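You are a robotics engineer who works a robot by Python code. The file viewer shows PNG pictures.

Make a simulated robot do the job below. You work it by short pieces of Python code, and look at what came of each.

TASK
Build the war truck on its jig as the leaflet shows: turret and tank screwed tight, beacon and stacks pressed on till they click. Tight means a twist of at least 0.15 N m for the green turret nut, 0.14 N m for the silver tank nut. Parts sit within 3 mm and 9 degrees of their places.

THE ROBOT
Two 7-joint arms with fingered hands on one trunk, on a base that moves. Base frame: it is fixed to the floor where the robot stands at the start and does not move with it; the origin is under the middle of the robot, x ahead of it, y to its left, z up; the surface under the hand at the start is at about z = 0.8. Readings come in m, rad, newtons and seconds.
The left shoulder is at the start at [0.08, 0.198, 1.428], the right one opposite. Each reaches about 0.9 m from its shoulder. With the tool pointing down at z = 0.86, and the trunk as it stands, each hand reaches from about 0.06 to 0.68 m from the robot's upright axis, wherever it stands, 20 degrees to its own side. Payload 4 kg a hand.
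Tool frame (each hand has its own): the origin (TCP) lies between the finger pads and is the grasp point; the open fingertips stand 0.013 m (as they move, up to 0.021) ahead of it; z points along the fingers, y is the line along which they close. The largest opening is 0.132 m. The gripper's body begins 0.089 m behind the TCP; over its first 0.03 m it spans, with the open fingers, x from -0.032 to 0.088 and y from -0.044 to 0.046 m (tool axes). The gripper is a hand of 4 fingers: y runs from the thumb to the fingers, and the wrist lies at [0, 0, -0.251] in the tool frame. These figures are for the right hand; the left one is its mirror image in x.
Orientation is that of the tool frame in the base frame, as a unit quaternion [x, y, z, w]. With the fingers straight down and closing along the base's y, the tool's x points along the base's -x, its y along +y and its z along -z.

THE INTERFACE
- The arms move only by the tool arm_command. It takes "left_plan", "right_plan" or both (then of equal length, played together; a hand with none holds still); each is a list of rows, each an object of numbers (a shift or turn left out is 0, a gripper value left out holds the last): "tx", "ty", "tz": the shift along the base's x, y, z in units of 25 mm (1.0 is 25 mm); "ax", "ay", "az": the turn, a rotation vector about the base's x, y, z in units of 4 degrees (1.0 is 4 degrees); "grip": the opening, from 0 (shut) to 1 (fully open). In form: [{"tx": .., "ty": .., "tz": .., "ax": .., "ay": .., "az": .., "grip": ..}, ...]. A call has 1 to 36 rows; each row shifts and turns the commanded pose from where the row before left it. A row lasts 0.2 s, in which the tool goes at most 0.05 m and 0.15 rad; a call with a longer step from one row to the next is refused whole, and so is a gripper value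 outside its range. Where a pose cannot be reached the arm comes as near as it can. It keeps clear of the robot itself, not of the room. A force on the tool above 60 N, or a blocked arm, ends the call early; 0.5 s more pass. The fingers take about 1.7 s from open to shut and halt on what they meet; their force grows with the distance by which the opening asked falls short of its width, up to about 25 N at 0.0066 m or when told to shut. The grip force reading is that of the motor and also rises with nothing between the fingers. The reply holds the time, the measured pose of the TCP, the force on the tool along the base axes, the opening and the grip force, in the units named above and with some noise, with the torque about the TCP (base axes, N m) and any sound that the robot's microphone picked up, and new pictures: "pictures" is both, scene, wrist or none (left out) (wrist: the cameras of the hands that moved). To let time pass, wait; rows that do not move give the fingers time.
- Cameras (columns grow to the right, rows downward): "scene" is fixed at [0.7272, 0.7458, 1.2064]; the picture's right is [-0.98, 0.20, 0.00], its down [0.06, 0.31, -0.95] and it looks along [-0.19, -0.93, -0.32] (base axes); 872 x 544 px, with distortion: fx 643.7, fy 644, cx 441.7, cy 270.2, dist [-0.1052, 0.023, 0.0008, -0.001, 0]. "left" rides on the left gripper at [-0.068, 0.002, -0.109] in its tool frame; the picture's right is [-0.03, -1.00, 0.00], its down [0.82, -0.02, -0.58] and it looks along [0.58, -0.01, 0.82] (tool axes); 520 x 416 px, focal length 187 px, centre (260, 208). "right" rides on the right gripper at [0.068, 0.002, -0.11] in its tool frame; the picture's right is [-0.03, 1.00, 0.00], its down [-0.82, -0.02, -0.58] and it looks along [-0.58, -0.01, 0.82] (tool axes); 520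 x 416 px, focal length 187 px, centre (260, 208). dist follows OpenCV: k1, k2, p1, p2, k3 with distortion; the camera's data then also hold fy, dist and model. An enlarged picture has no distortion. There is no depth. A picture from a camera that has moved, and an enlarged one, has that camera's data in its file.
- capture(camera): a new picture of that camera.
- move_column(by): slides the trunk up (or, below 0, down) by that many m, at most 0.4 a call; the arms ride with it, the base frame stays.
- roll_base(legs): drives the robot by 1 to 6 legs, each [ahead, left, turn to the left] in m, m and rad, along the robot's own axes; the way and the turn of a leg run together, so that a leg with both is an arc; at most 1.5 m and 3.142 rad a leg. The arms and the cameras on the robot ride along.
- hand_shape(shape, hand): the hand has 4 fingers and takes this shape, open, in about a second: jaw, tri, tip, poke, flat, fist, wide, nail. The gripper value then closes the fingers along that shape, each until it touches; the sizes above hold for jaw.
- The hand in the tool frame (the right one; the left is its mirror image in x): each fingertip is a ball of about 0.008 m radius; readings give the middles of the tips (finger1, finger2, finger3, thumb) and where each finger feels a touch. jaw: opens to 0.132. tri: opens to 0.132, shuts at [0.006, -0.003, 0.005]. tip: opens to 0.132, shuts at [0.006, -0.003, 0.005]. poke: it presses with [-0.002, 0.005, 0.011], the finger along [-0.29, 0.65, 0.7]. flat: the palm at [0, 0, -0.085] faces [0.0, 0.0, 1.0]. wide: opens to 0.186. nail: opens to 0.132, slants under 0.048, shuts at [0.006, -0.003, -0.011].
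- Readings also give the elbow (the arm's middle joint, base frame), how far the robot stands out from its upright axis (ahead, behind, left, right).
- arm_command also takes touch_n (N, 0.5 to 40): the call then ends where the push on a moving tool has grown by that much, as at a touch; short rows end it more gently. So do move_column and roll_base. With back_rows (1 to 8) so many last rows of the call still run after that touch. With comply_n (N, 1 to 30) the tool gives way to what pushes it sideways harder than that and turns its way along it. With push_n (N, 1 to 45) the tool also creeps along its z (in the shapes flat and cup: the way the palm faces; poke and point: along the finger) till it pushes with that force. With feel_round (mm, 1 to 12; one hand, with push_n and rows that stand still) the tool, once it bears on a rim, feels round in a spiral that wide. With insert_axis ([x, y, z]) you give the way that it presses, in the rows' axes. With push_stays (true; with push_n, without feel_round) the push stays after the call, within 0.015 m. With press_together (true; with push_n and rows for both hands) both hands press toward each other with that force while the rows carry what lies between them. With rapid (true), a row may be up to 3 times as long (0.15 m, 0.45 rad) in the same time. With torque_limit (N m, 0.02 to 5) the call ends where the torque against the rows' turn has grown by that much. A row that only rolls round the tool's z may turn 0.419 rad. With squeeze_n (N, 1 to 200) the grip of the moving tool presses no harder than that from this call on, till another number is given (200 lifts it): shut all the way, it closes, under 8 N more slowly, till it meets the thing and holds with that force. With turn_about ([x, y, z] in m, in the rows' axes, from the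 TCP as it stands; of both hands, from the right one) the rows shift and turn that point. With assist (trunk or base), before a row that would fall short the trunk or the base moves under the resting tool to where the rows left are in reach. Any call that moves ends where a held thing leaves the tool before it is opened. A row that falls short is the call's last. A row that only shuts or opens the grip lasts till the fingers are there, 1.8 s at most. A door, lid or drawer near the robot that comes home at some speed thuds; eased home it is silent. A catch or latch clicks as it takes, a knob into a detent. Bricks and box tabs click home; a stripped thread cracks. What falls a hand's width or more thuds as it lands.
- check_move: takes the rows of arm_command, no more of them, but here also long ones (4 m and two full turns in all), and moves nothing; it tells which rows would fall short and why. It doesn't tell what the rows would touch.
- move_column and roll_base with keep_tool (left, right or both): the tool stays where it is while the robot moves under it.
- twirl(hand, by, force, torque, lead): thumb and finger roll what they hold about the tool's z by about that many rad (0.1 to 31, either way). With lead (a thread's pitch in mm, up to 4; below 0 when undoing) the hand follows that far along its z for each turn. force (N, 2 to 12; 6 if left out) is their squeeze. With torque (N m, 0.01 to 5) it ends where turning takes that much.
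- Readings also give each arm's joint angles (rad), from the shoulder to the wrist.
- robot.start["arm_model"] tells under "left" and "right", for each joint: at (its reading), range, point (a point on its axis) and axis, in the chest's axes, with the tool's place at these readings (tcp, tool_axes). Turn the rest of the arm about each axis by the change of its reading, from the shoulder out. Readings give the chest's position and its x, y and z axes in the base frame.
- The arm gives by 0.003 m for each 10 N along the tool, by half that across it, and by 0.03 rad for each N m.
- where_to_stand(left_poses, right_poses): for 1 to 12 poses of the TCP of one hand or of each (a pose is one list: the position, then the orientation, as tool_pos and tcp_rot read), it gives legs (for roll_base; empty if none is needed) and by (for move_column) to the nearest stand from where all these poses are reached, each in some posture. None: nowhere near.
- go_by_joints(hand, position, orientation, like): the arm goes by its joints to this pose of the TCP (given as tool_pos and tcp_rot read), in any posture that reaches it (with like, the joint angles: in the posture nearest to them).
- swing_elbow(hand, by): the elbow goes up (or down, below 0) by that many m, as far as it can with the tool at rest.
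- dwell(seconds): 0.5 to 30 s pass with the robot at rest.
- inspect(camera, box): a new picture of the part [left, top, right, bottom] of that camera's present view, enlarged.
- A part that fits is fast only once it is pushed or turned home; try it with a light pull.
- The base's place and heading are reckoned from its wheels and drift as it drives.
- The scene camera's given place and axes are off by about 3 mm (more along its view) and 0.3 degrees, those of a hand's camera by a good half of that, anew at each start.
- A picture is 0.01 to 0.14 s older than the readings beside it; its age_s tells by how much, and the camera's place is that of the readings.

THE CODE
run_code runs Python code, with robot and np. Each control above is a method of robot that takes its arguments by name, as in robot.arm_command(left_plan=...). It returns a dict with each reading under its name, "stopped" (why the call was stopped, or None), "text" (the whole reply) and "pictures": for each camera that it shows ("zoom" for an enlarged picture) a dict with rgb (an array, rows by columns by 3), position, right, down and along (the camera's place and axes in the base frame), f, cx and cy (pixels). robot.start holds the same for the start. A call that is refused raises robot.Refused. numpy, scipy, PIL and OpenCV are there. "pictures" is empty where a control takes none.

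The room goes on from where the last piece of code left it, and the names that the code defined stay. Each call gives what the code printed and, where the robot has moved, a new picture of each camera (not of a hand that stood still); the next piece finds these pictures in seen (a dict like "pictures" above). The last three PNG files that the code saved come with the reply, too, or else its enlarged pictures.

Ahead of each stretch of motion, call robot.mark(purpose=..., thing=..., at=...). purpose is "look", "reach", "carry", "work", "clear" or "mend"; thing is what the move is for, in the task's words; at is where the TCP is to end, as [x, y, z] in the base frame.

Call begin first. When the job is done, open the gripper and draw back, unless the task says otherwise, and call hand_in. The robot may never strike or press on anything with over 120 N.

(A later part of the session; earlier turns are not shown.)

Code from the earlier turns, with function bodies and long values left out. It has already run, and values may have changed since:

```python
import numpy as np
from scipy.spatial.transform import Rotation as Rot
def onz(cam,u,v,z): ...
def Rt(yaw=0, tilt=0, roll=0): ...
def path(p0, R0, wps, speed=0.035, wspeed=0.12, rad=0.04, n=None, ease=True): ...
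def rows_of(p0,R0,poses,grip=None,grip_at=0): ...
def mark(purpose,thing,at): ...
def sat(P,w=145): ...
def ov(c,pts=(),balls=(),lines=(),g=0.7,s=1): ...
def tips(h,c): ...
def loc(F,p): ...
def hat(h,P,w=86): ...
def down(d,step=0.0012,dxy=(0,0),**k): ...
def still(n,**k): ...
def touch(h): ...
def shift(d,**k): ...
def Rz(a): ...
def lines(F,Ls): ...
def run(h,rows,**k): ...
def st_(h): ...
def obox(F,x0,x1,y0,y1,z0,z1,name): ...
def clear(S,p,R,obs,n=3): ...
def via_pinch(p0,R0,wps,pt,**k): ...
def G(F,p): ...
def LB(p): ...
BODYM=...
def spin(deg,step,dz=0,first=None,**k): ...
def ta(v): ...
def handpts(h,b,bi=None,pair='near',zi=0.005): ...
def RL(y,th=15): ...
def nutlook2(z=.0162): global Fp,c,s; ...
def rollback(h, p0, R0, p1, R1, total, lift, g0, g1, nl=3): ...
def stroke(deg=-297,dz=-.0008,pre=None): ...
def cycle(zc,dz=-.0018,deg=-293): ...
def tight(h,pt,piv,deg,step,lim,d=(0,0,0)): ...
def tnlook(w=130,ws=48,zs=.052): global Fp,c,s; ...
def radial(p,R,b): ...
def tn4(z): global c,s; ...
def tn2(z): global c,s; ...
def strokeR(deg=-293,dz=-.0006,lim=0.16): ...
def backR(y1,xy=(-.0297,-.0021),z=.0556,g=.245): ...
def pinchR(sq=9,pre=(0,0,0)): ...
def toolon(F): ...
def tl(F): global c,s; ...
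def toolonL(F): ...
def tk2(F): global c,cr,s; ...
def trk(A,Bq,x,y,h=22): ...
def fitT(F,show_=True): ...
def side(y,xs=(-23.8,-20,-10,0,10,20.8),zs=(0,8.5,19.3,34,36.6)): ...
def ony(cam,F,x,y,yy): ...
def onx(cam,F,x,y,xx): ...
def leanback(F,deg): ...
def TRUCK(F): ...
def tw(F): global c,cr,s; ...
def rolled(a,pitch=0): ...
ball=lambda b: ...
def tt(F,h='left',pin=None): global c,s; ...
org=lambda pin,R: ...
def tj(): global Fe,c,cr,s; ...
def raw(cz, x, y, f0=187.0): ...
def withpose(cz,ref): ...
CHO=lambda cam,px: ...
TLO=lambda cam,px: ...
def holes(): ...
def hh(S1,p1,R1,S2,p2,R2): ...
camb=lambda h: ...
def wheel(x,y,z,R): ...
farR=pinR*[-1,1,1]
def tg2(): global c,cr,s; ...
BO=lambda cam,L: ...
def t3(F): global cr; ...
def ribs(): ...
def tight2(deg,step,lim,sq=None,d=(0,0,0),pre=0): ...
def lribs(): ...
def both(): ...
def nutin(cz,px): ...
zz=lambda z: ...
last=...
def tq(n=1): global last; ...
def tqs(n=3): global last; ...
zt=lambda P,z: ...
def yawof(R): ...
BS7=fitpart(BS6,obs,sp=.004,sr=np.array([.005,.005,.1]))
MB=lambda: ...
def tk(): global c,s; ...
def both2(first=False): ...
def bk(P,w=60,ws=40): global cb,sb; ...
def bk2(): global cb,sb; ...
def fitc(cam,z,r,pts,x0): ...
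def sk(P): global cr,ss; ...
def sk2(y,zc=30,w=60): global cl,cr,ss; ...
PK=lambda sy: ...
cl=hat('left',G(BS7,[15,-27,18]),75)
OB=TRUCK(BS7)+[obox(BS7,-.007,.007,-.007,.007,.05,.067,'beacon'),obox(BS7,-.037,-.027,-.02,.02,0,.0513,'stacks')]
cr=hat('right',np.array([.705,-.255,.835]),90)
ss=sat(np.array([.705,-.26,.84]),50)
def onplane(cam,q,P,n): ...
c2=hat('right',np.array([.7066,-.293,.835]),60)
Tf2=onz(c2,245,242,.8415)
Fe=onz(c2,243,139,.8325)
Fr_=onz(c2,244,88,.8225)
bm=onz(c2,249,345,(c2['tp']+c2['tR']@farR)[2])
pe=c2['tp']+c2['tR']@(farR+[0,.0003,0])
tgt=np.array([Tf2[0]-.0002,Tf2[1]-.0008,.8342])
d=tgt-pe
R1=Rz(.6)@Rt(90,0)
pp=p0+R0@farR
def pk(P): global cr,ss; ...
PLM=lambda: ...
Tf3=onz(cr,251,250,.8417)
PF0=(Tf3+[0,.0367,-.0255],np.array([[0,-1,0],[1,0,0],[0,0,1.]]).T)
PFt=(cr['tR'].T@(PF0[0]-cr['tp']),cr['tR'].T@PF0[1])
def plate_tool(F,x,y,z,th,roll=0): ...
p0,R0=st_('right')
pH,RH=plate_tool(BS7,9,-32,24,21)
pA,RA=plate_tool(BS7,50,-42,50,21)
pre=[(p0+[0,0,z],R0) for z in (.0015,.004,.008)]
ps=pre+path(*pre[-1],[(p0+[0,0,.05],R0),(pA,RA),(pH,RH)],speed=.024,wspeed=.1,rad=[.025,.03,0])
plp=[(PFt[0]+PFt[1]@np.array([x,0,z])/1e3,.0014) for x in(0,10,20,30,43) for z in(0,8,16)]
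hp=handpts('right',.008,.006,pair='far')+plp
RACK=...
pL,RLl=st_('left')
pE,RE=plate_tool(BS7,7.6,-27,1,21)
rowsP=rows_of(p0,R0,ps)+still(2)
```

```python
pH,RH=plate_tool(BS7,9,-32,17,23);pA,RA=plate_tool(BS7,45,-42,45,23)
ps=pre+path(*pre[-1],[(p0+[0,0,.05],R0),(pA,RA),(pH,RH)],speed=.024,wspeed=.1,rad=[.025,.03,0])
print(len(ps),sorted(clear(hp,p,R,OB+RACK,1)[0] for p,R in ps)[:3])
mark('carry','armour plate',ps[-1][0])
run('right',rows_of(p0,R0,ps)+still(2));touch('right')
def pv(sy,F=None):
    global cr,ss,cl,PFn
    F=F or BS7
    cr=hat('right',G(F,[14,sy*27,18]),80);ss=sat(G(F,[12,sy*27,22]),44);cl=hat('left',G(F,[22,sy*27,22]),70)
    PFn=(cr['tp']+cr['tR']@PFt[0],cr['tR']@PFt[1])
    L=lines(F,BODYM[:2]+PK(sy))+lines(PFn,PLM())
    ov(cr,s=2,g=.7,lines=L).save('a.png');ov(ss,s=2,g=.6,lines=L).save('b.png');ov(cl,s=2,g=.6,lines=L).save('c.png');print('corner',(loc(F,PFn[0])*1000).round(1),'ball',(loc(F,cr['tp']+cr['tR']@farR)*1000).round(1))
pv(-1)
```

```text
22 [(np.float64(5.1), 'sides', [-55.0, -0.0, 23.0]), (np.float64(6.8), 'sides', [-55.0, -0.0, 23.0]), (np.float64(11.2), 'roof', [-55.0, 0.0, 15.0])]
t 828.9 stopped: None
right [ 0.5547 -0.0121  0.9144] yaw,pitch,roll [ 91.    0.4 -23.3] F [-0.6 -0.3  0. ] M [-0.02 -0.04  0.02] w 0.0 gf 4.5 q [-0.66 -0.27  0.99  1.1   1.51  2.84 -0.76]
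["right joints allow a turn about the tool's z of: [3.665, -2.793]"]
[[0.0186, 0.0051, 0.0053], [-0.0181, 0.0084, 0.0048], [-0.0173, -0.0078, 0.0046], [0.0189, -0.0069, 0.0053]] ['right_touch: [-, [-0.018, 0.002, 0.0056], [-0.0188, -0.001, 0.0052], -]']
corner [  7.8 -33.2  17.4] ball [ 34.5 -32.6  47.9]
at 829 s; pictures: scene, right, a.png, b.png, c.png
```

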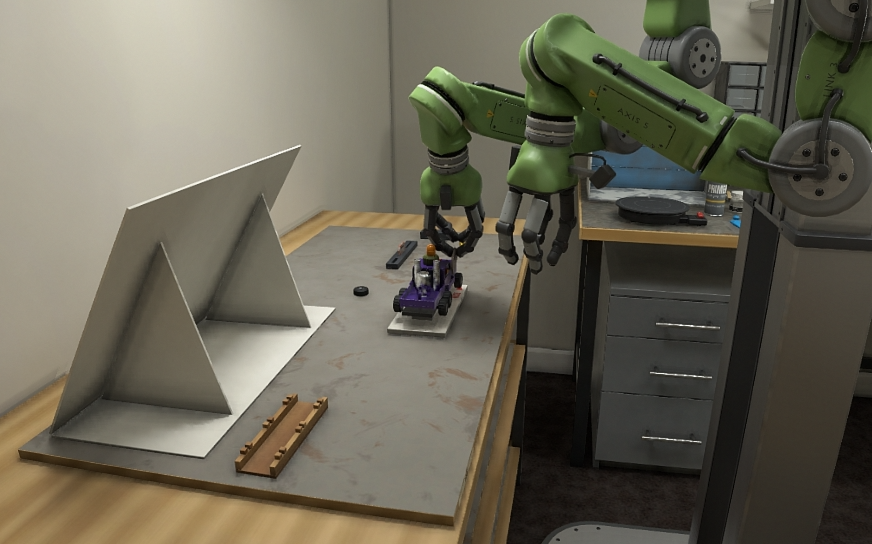

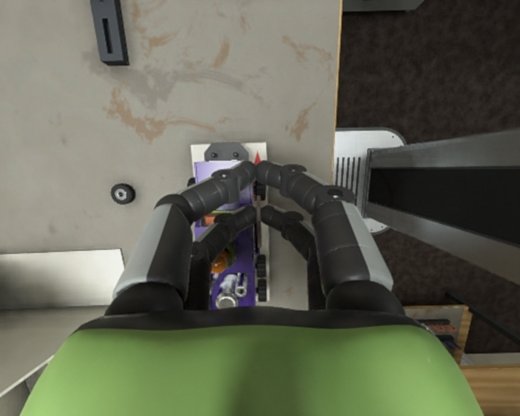

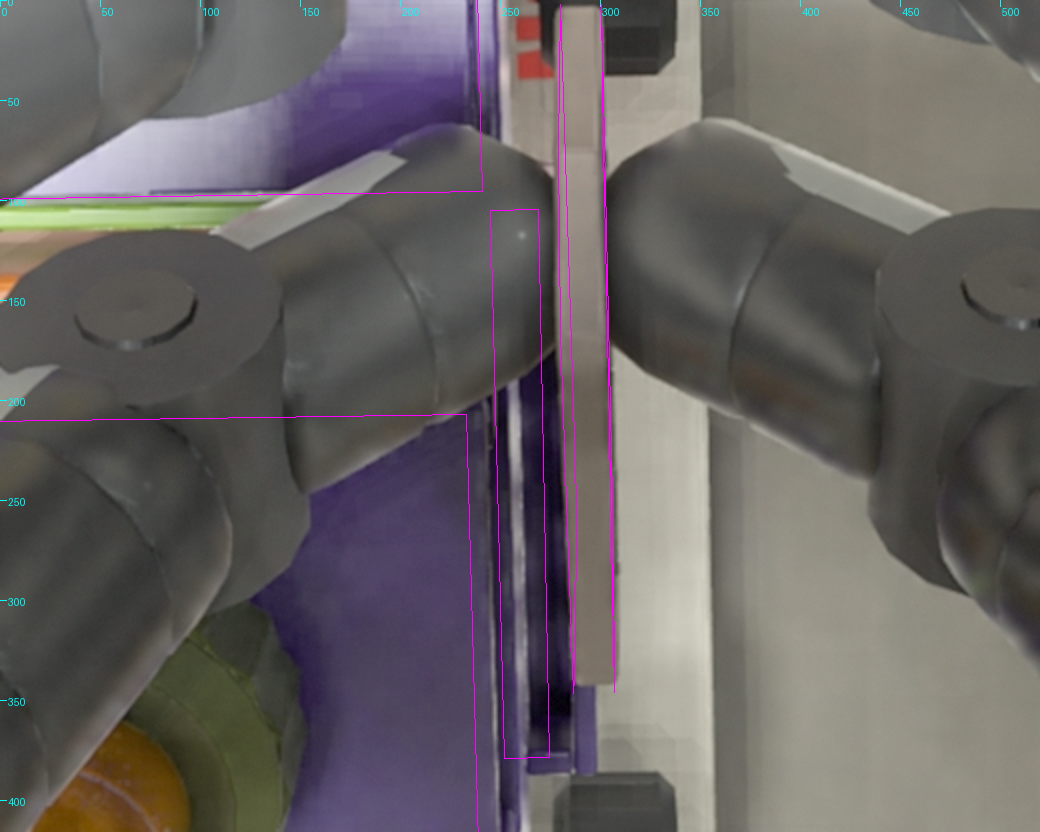

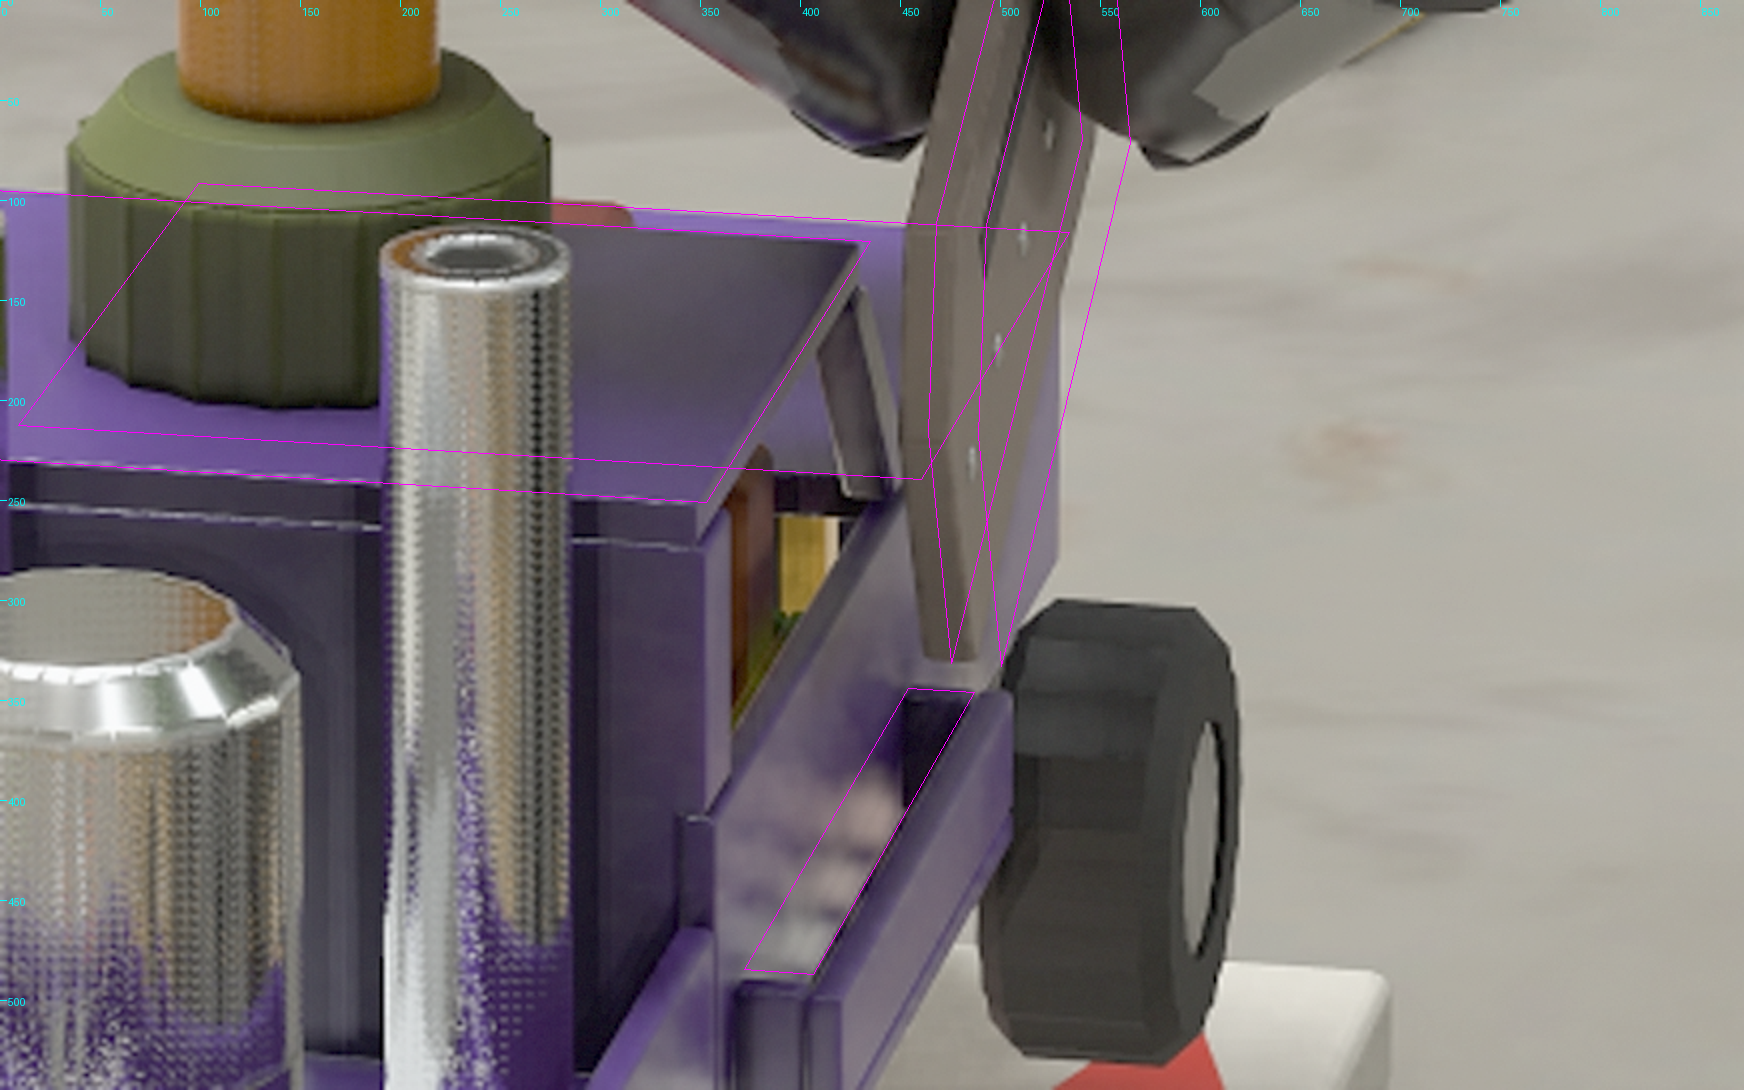

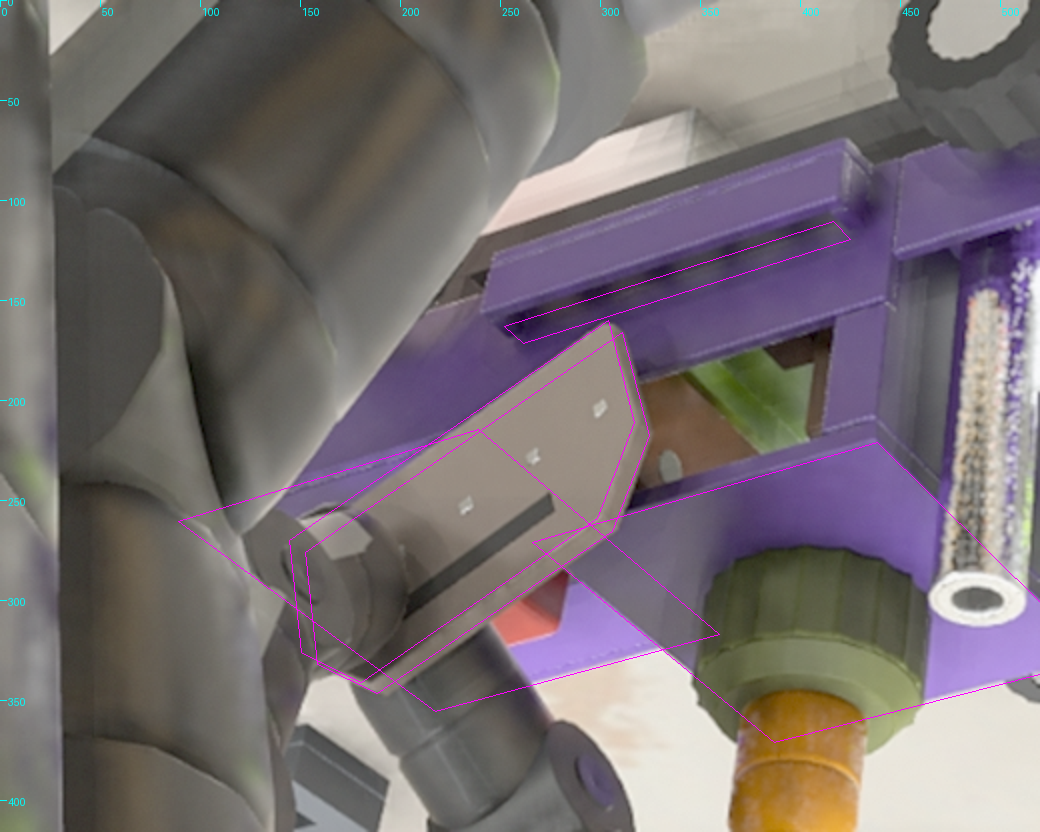

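```python
run('right',[shift([.0008,-.0003,-.002]),shift([.0014,-.0003,-.002]),shift([.0013,0,-.001]),shift([.0008,0,-.0004])]+still(2));pv(-1)
```

```text
t 830.2 stopped: None
right [ 0.5606 -0.0138  0.9085] yaw,pitch,roll [ 91.    0.4 -23.3] F [ 0.2 -0.   0. ] M [0.05 0.01 0.03] w 0.0 gf 4.1 q [-0.65 -0.25  0.96  1.09  1.57  2.77 -0.7 ]
["right joints allow a turn about the tool's z of: [3.665, -2.793]"]
corner [  9.4 -27.3  11.1] ball [ 36.1 -26.7  41.7]
at 830 s; pictures: scene, right, a.png, b.png, c.png
```

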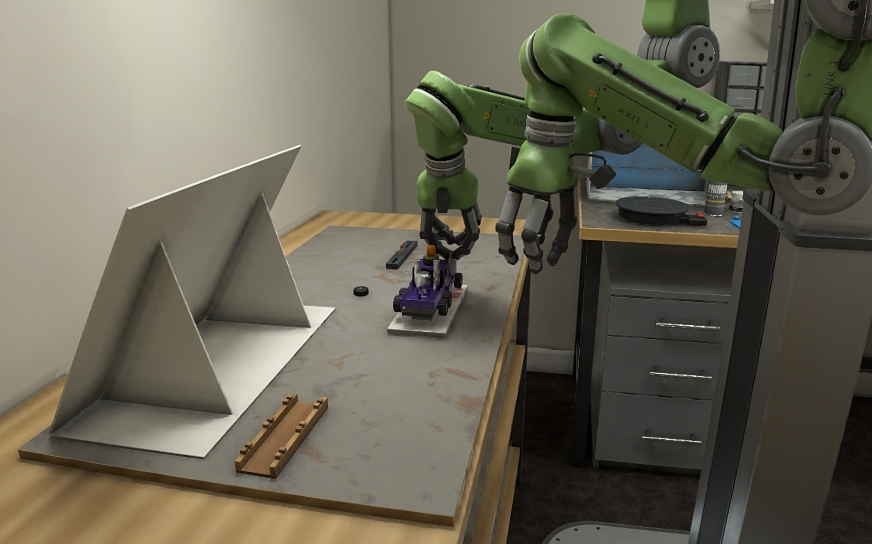

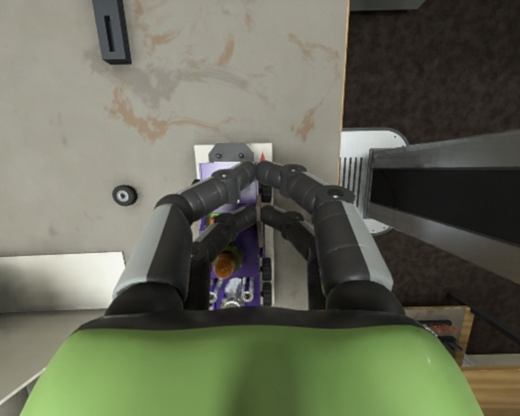

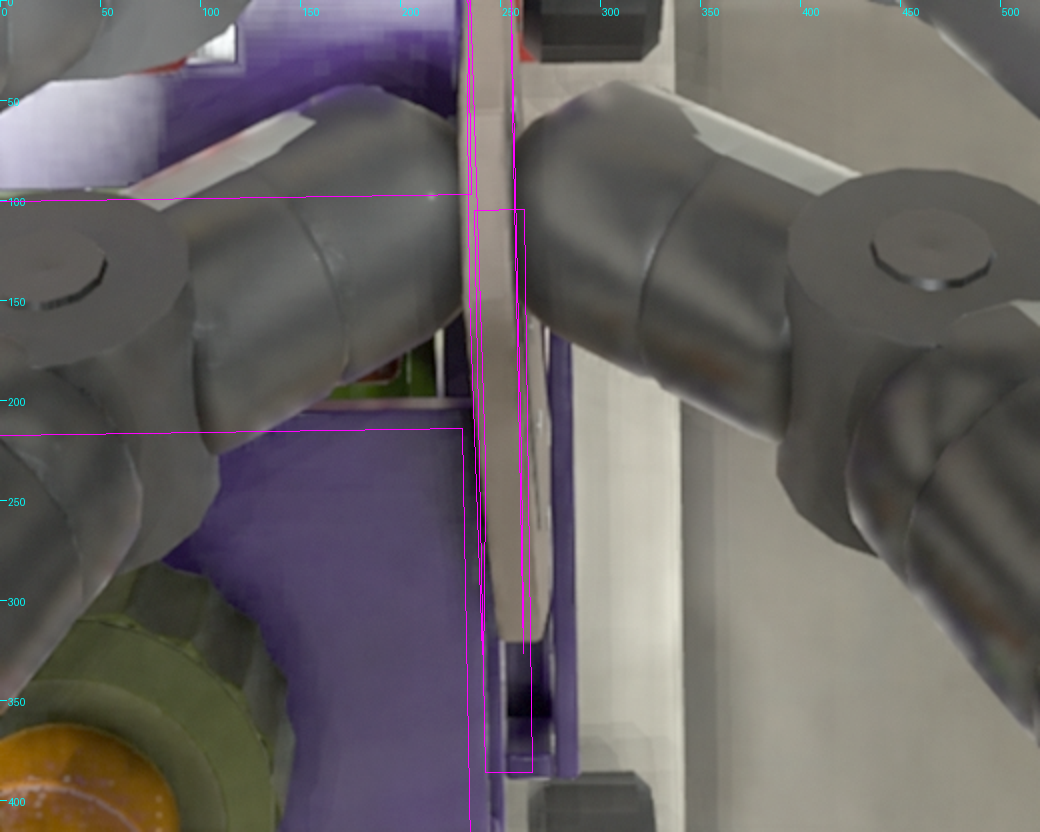

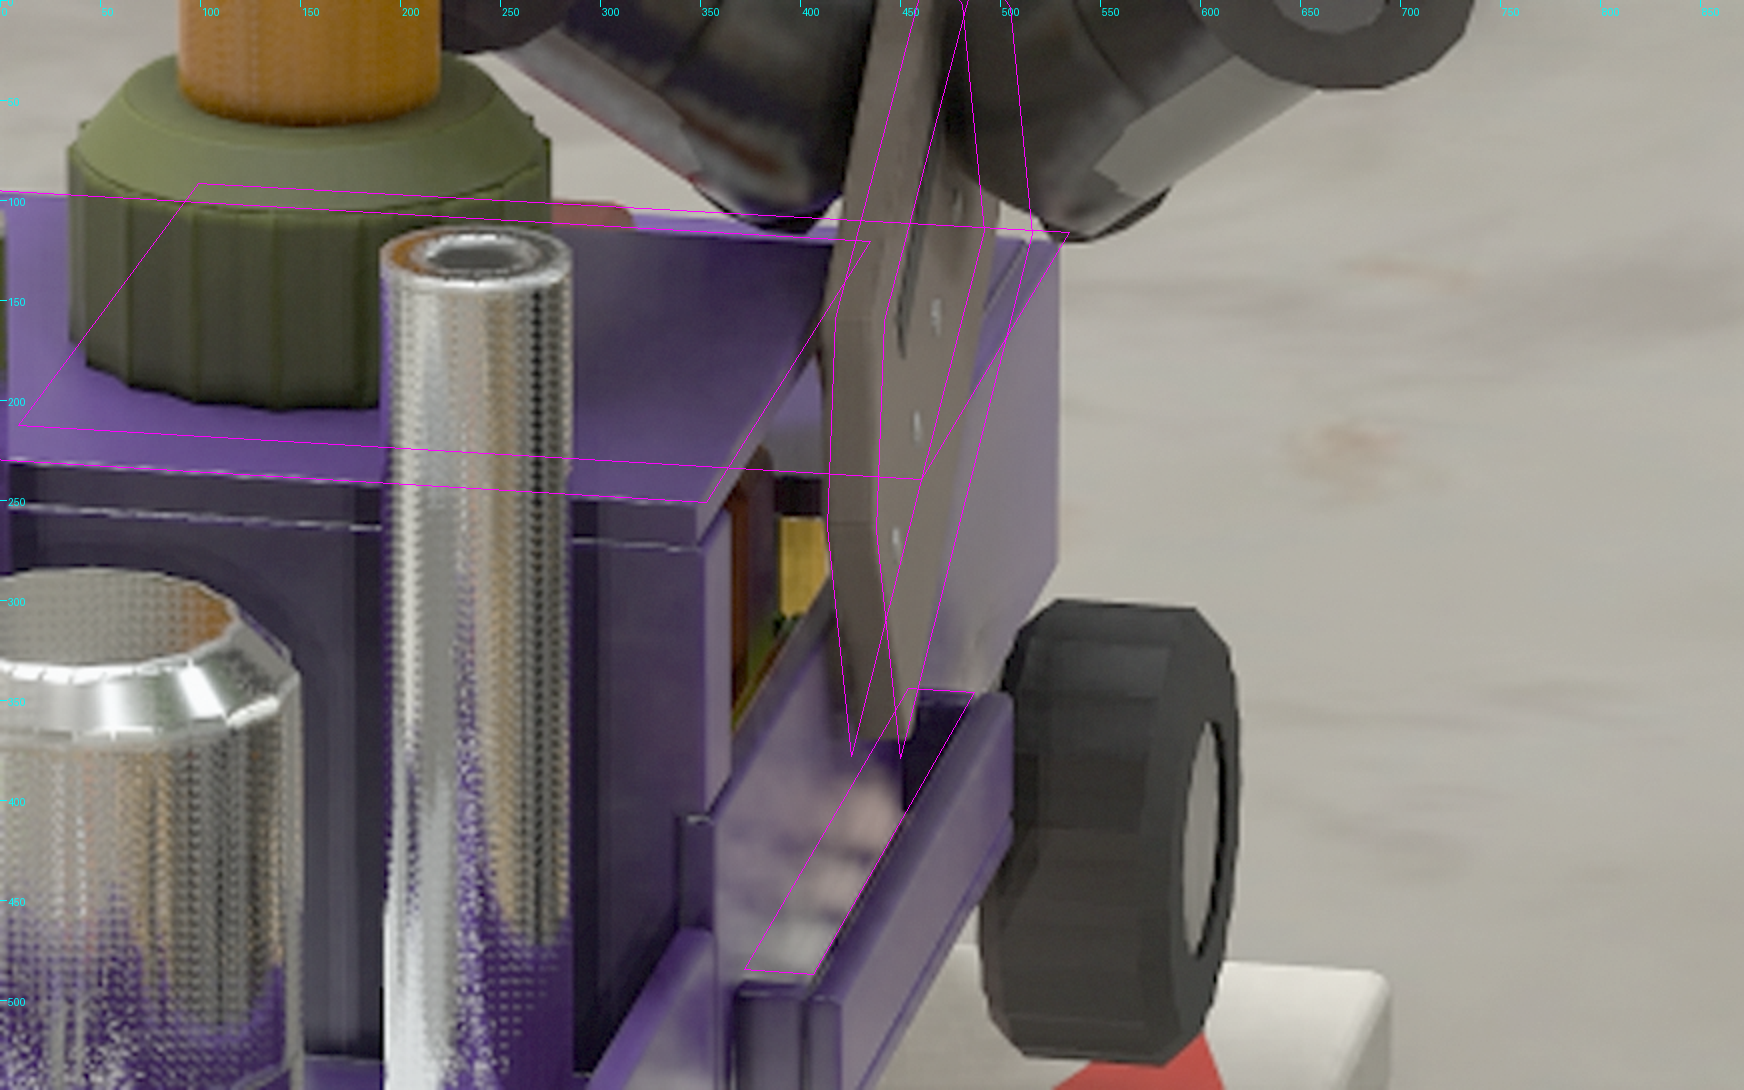

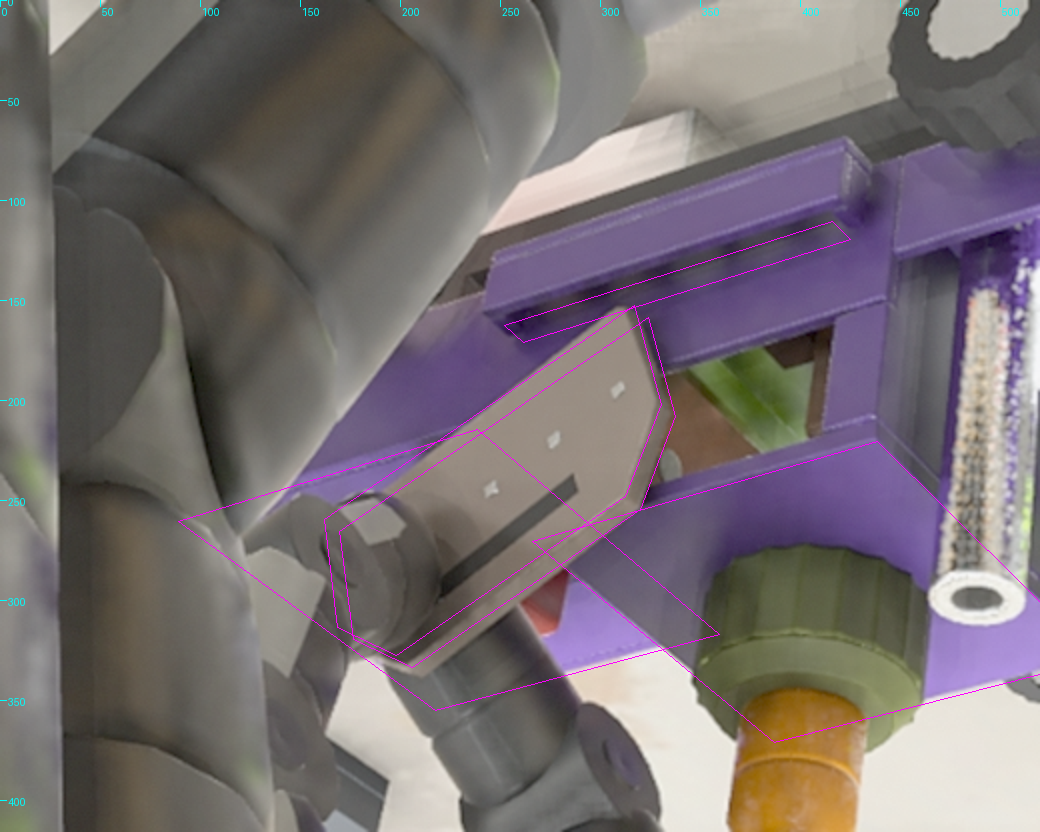

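```python
run('right',[shift([-.0006,.0003,-.0004]),shift([-.0005,.0003,-.0004])]+still(2));pv(-1)
```

```text
t 831.2 stopped: None
right [ 0.5592 -0.0125  0.9058] yaw,pitch,roll [ 91.    0.4 -23.3] F [ 0.2 -0.1  0. ] M [ 0.02  0.01 -0.04] w 0.0 gf 3.9 q [-0.65 -0.25  0.95  1.1   1.58  2.77 -0.69]
["right joints allow a turn about the tool's z of: [3.665, -2.793]"]
corner [  9.  -29.    9.9] ball [ 35.7 -28.3  40.5]
at 831 s; pictures: scene, a.png, b.png, c.png
```

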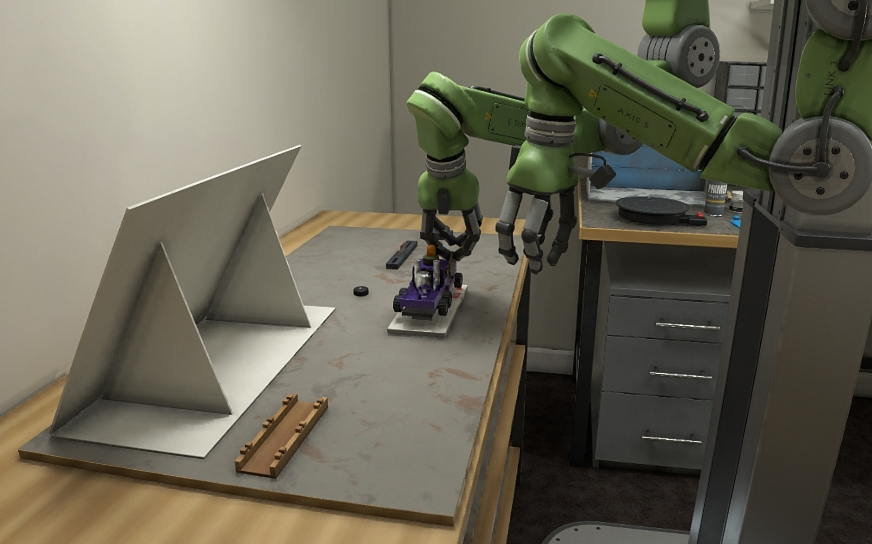

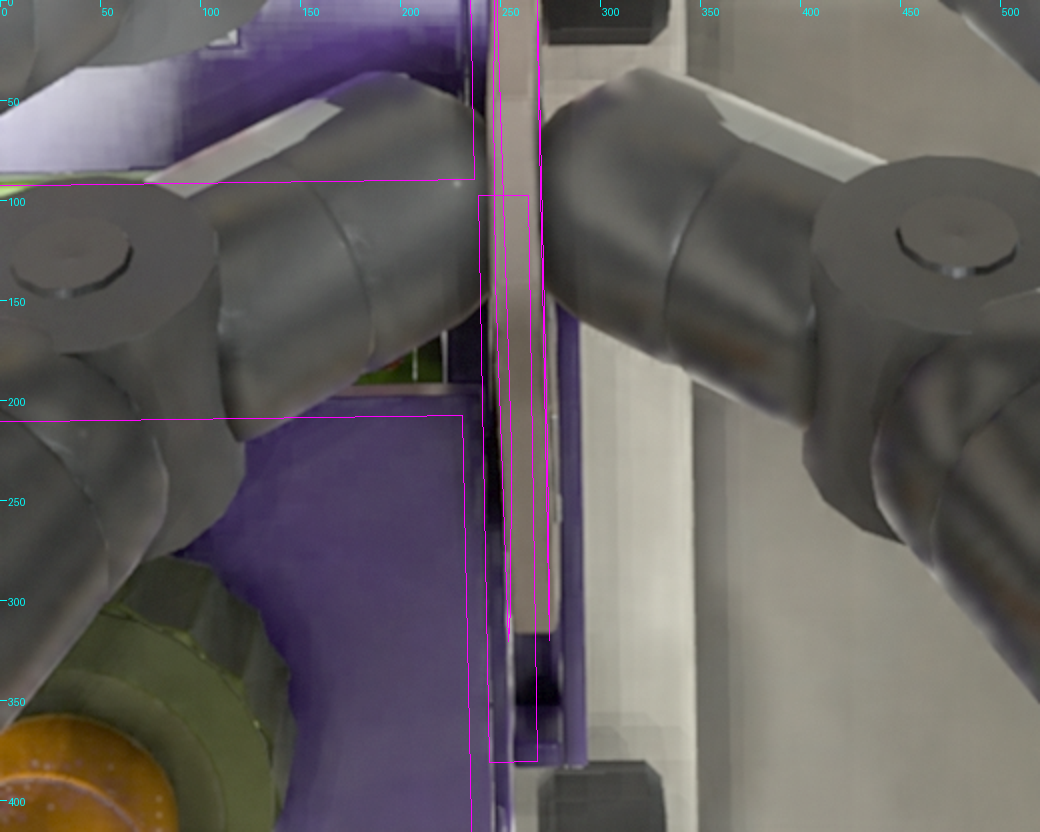

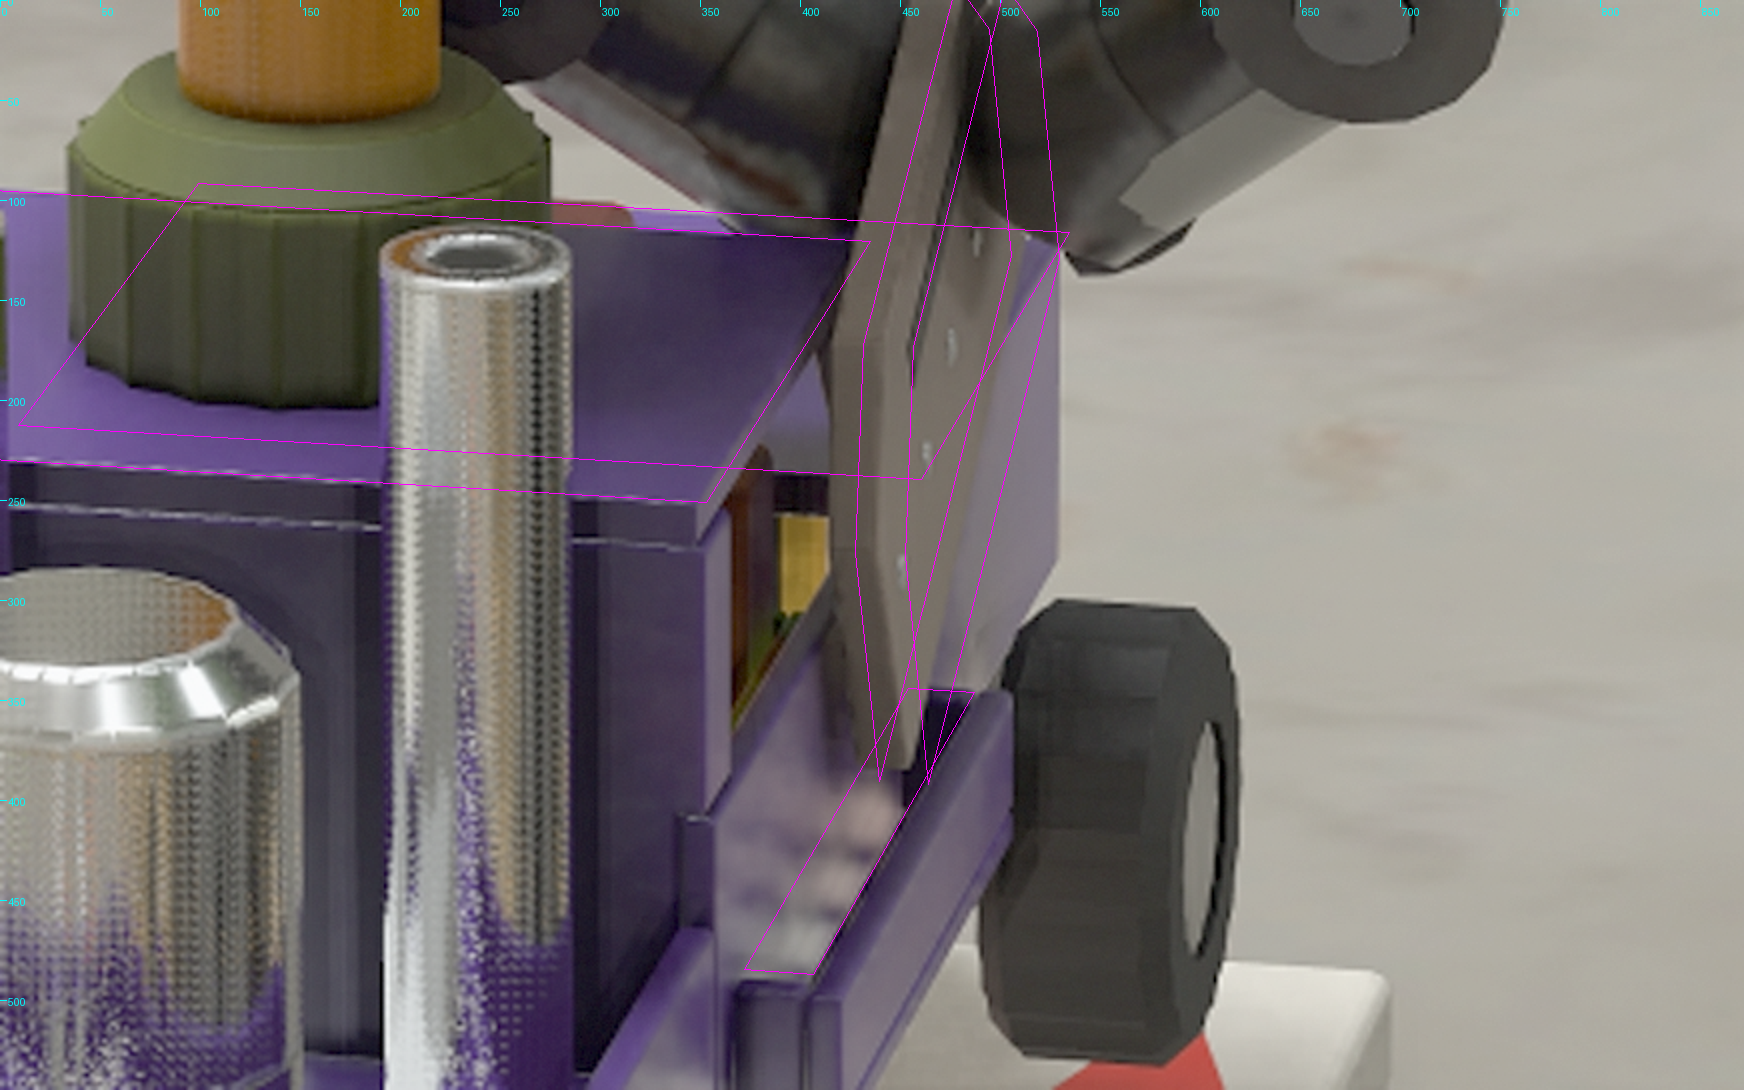

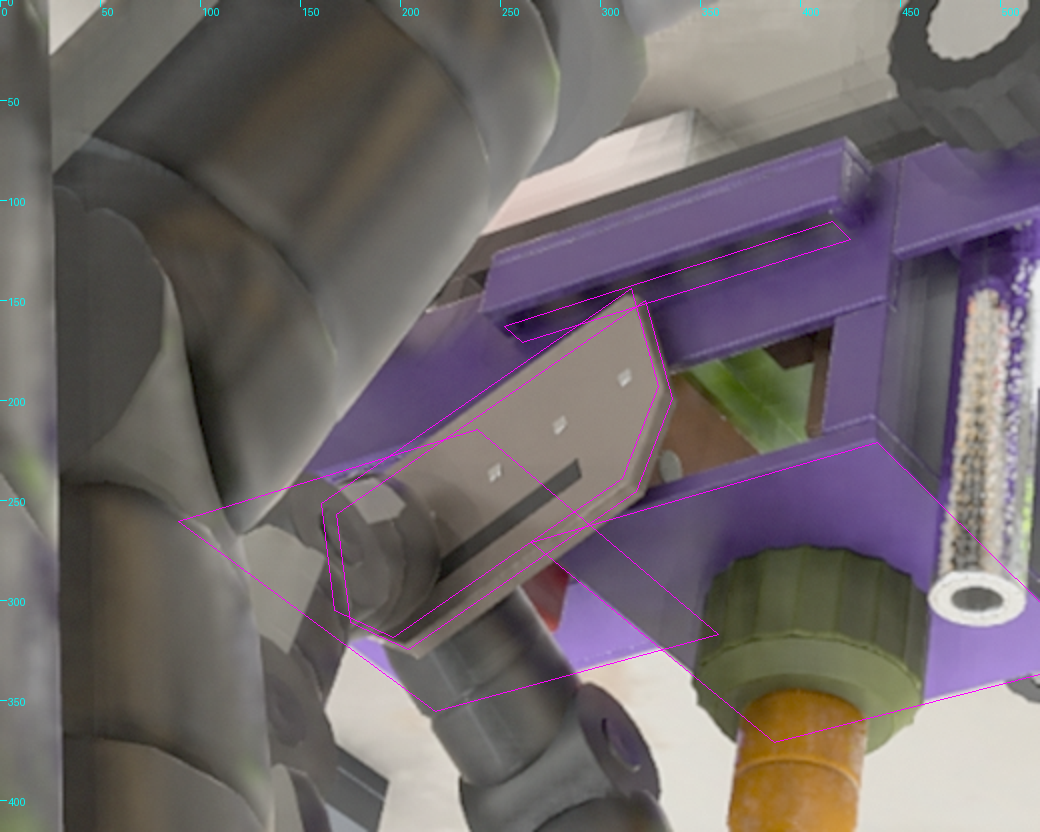

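```python
run('right',down(.0086,step=.00125,dxy=(0,.0002))+still(1),touch_n=2.2);touch('right');pv(-1)
```

```text
t 833.0 stopped: None
right [ 0.5596 -0.0123  0.8996] yaw,pitch,roll [ 91.    0.4 -23.3] F [ 0.   0.  -0.3] M [ 0.04 -0.04  0.03] w 0.0 gf 3.9 q [-0.65 -0.24  0.92  1.09  1.64  2.71 -0.62]
["right joints allow a turn about the tool's z of: [3.665, -2.793]"]
[[0.0186, 0.0051, 0.0053], [-0.0181, 0.0084, 0.0048], [-0.0173, -0.0078, 0.0046], [0.0189, -0.0069, 0.0053]] ['right_touch: [-, [-0.0177, 0.0022, 0.0043], [-0.0184, -0.0007, 0.0055], -]']
corner [  7.6 -28.8   3.7] ball [ 34.3 -28.2  34.3]
at 833 s; pictures: scene, right, a.png, b.png, c.png
```

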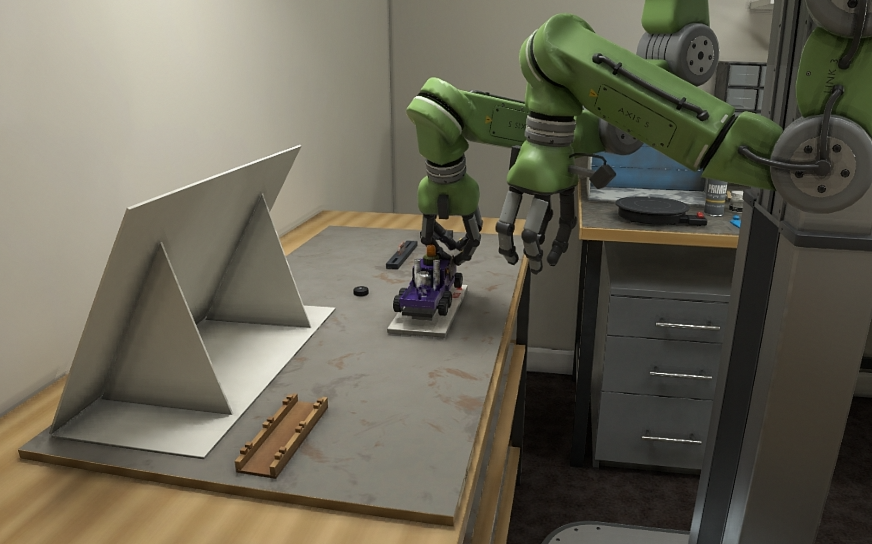

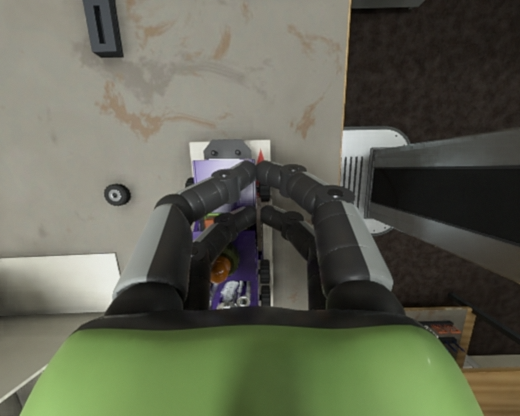

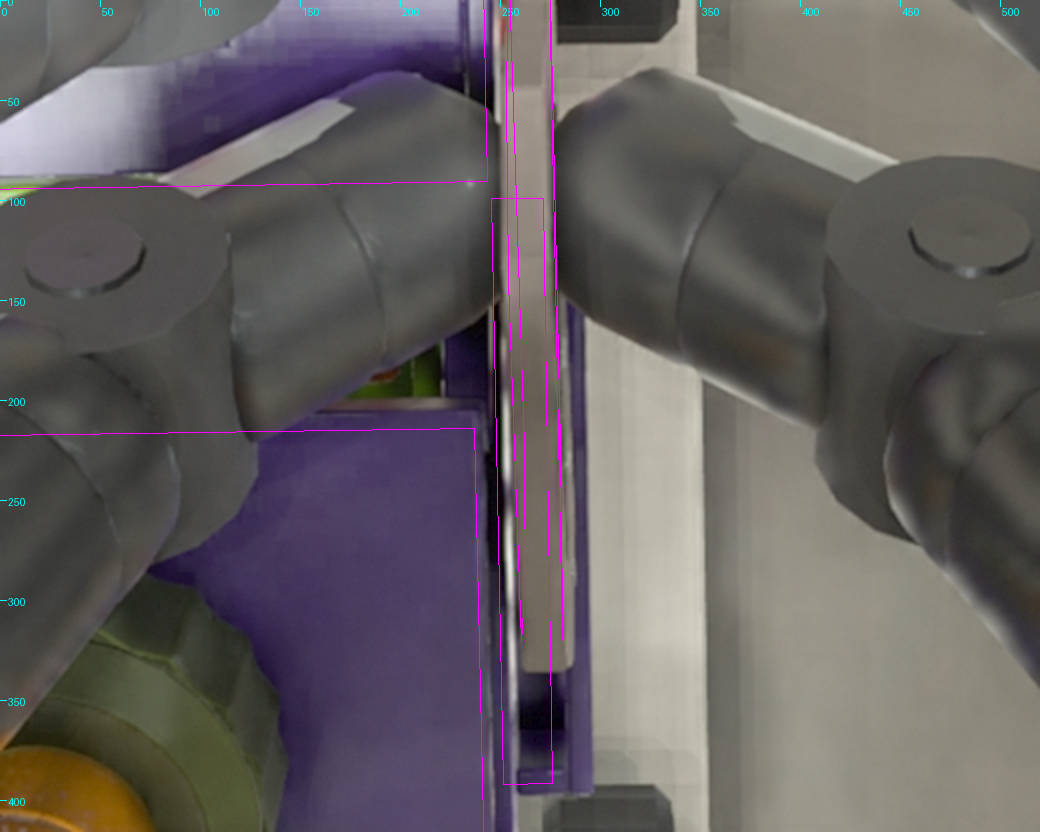

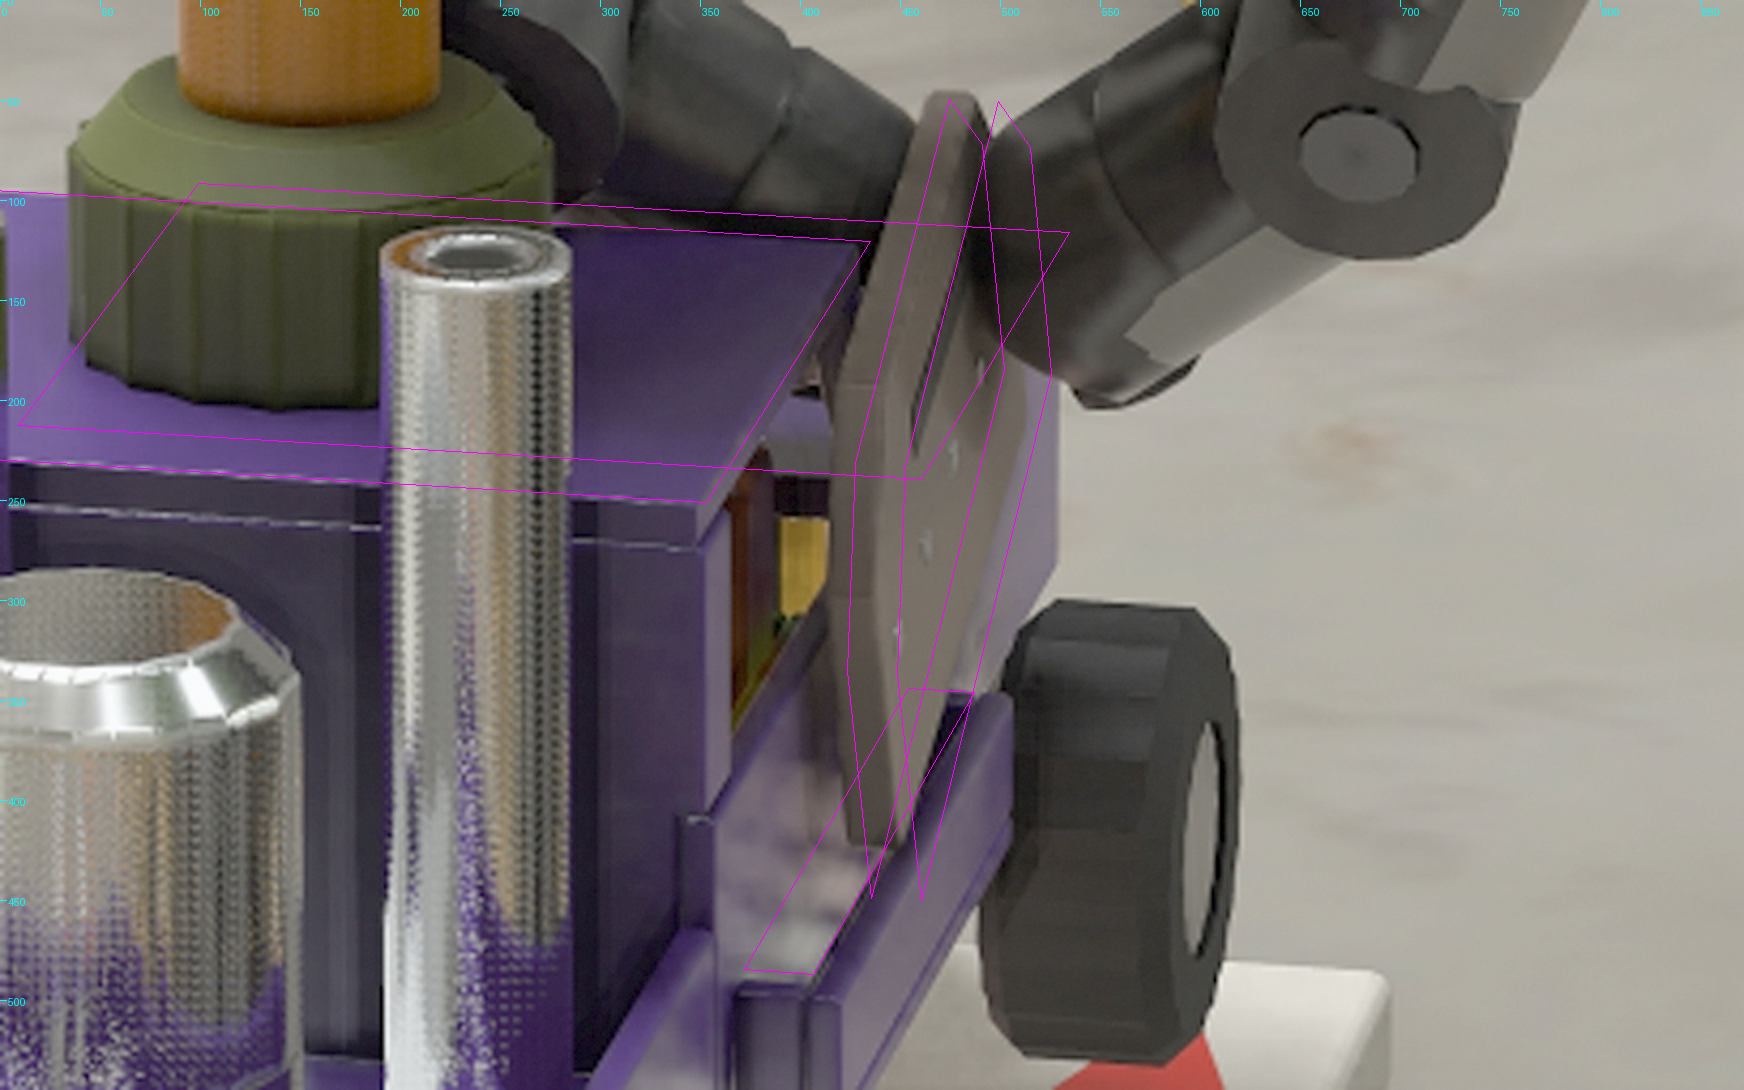

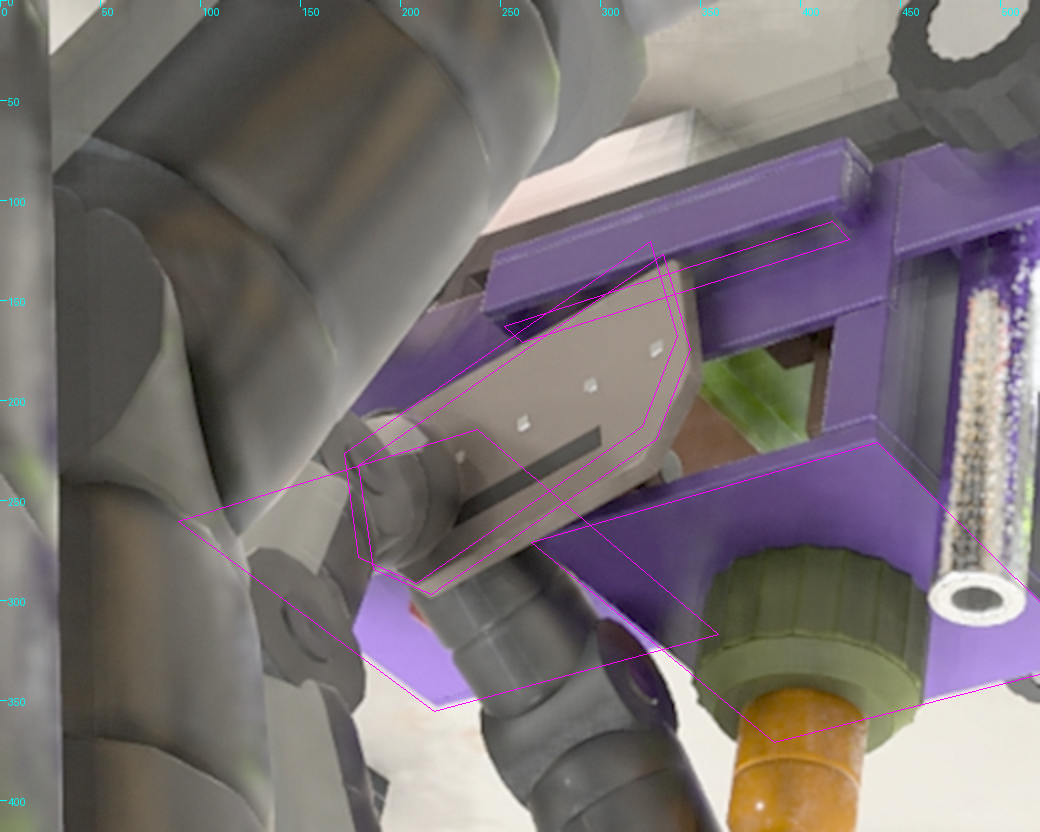

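```python
pv(-1)
```

```text
corner [  7.6 -28.8   3.7] ball [ 34.3 -28.2  34.3]
at 833 s; pictures: a.png, b.png, c.png
```

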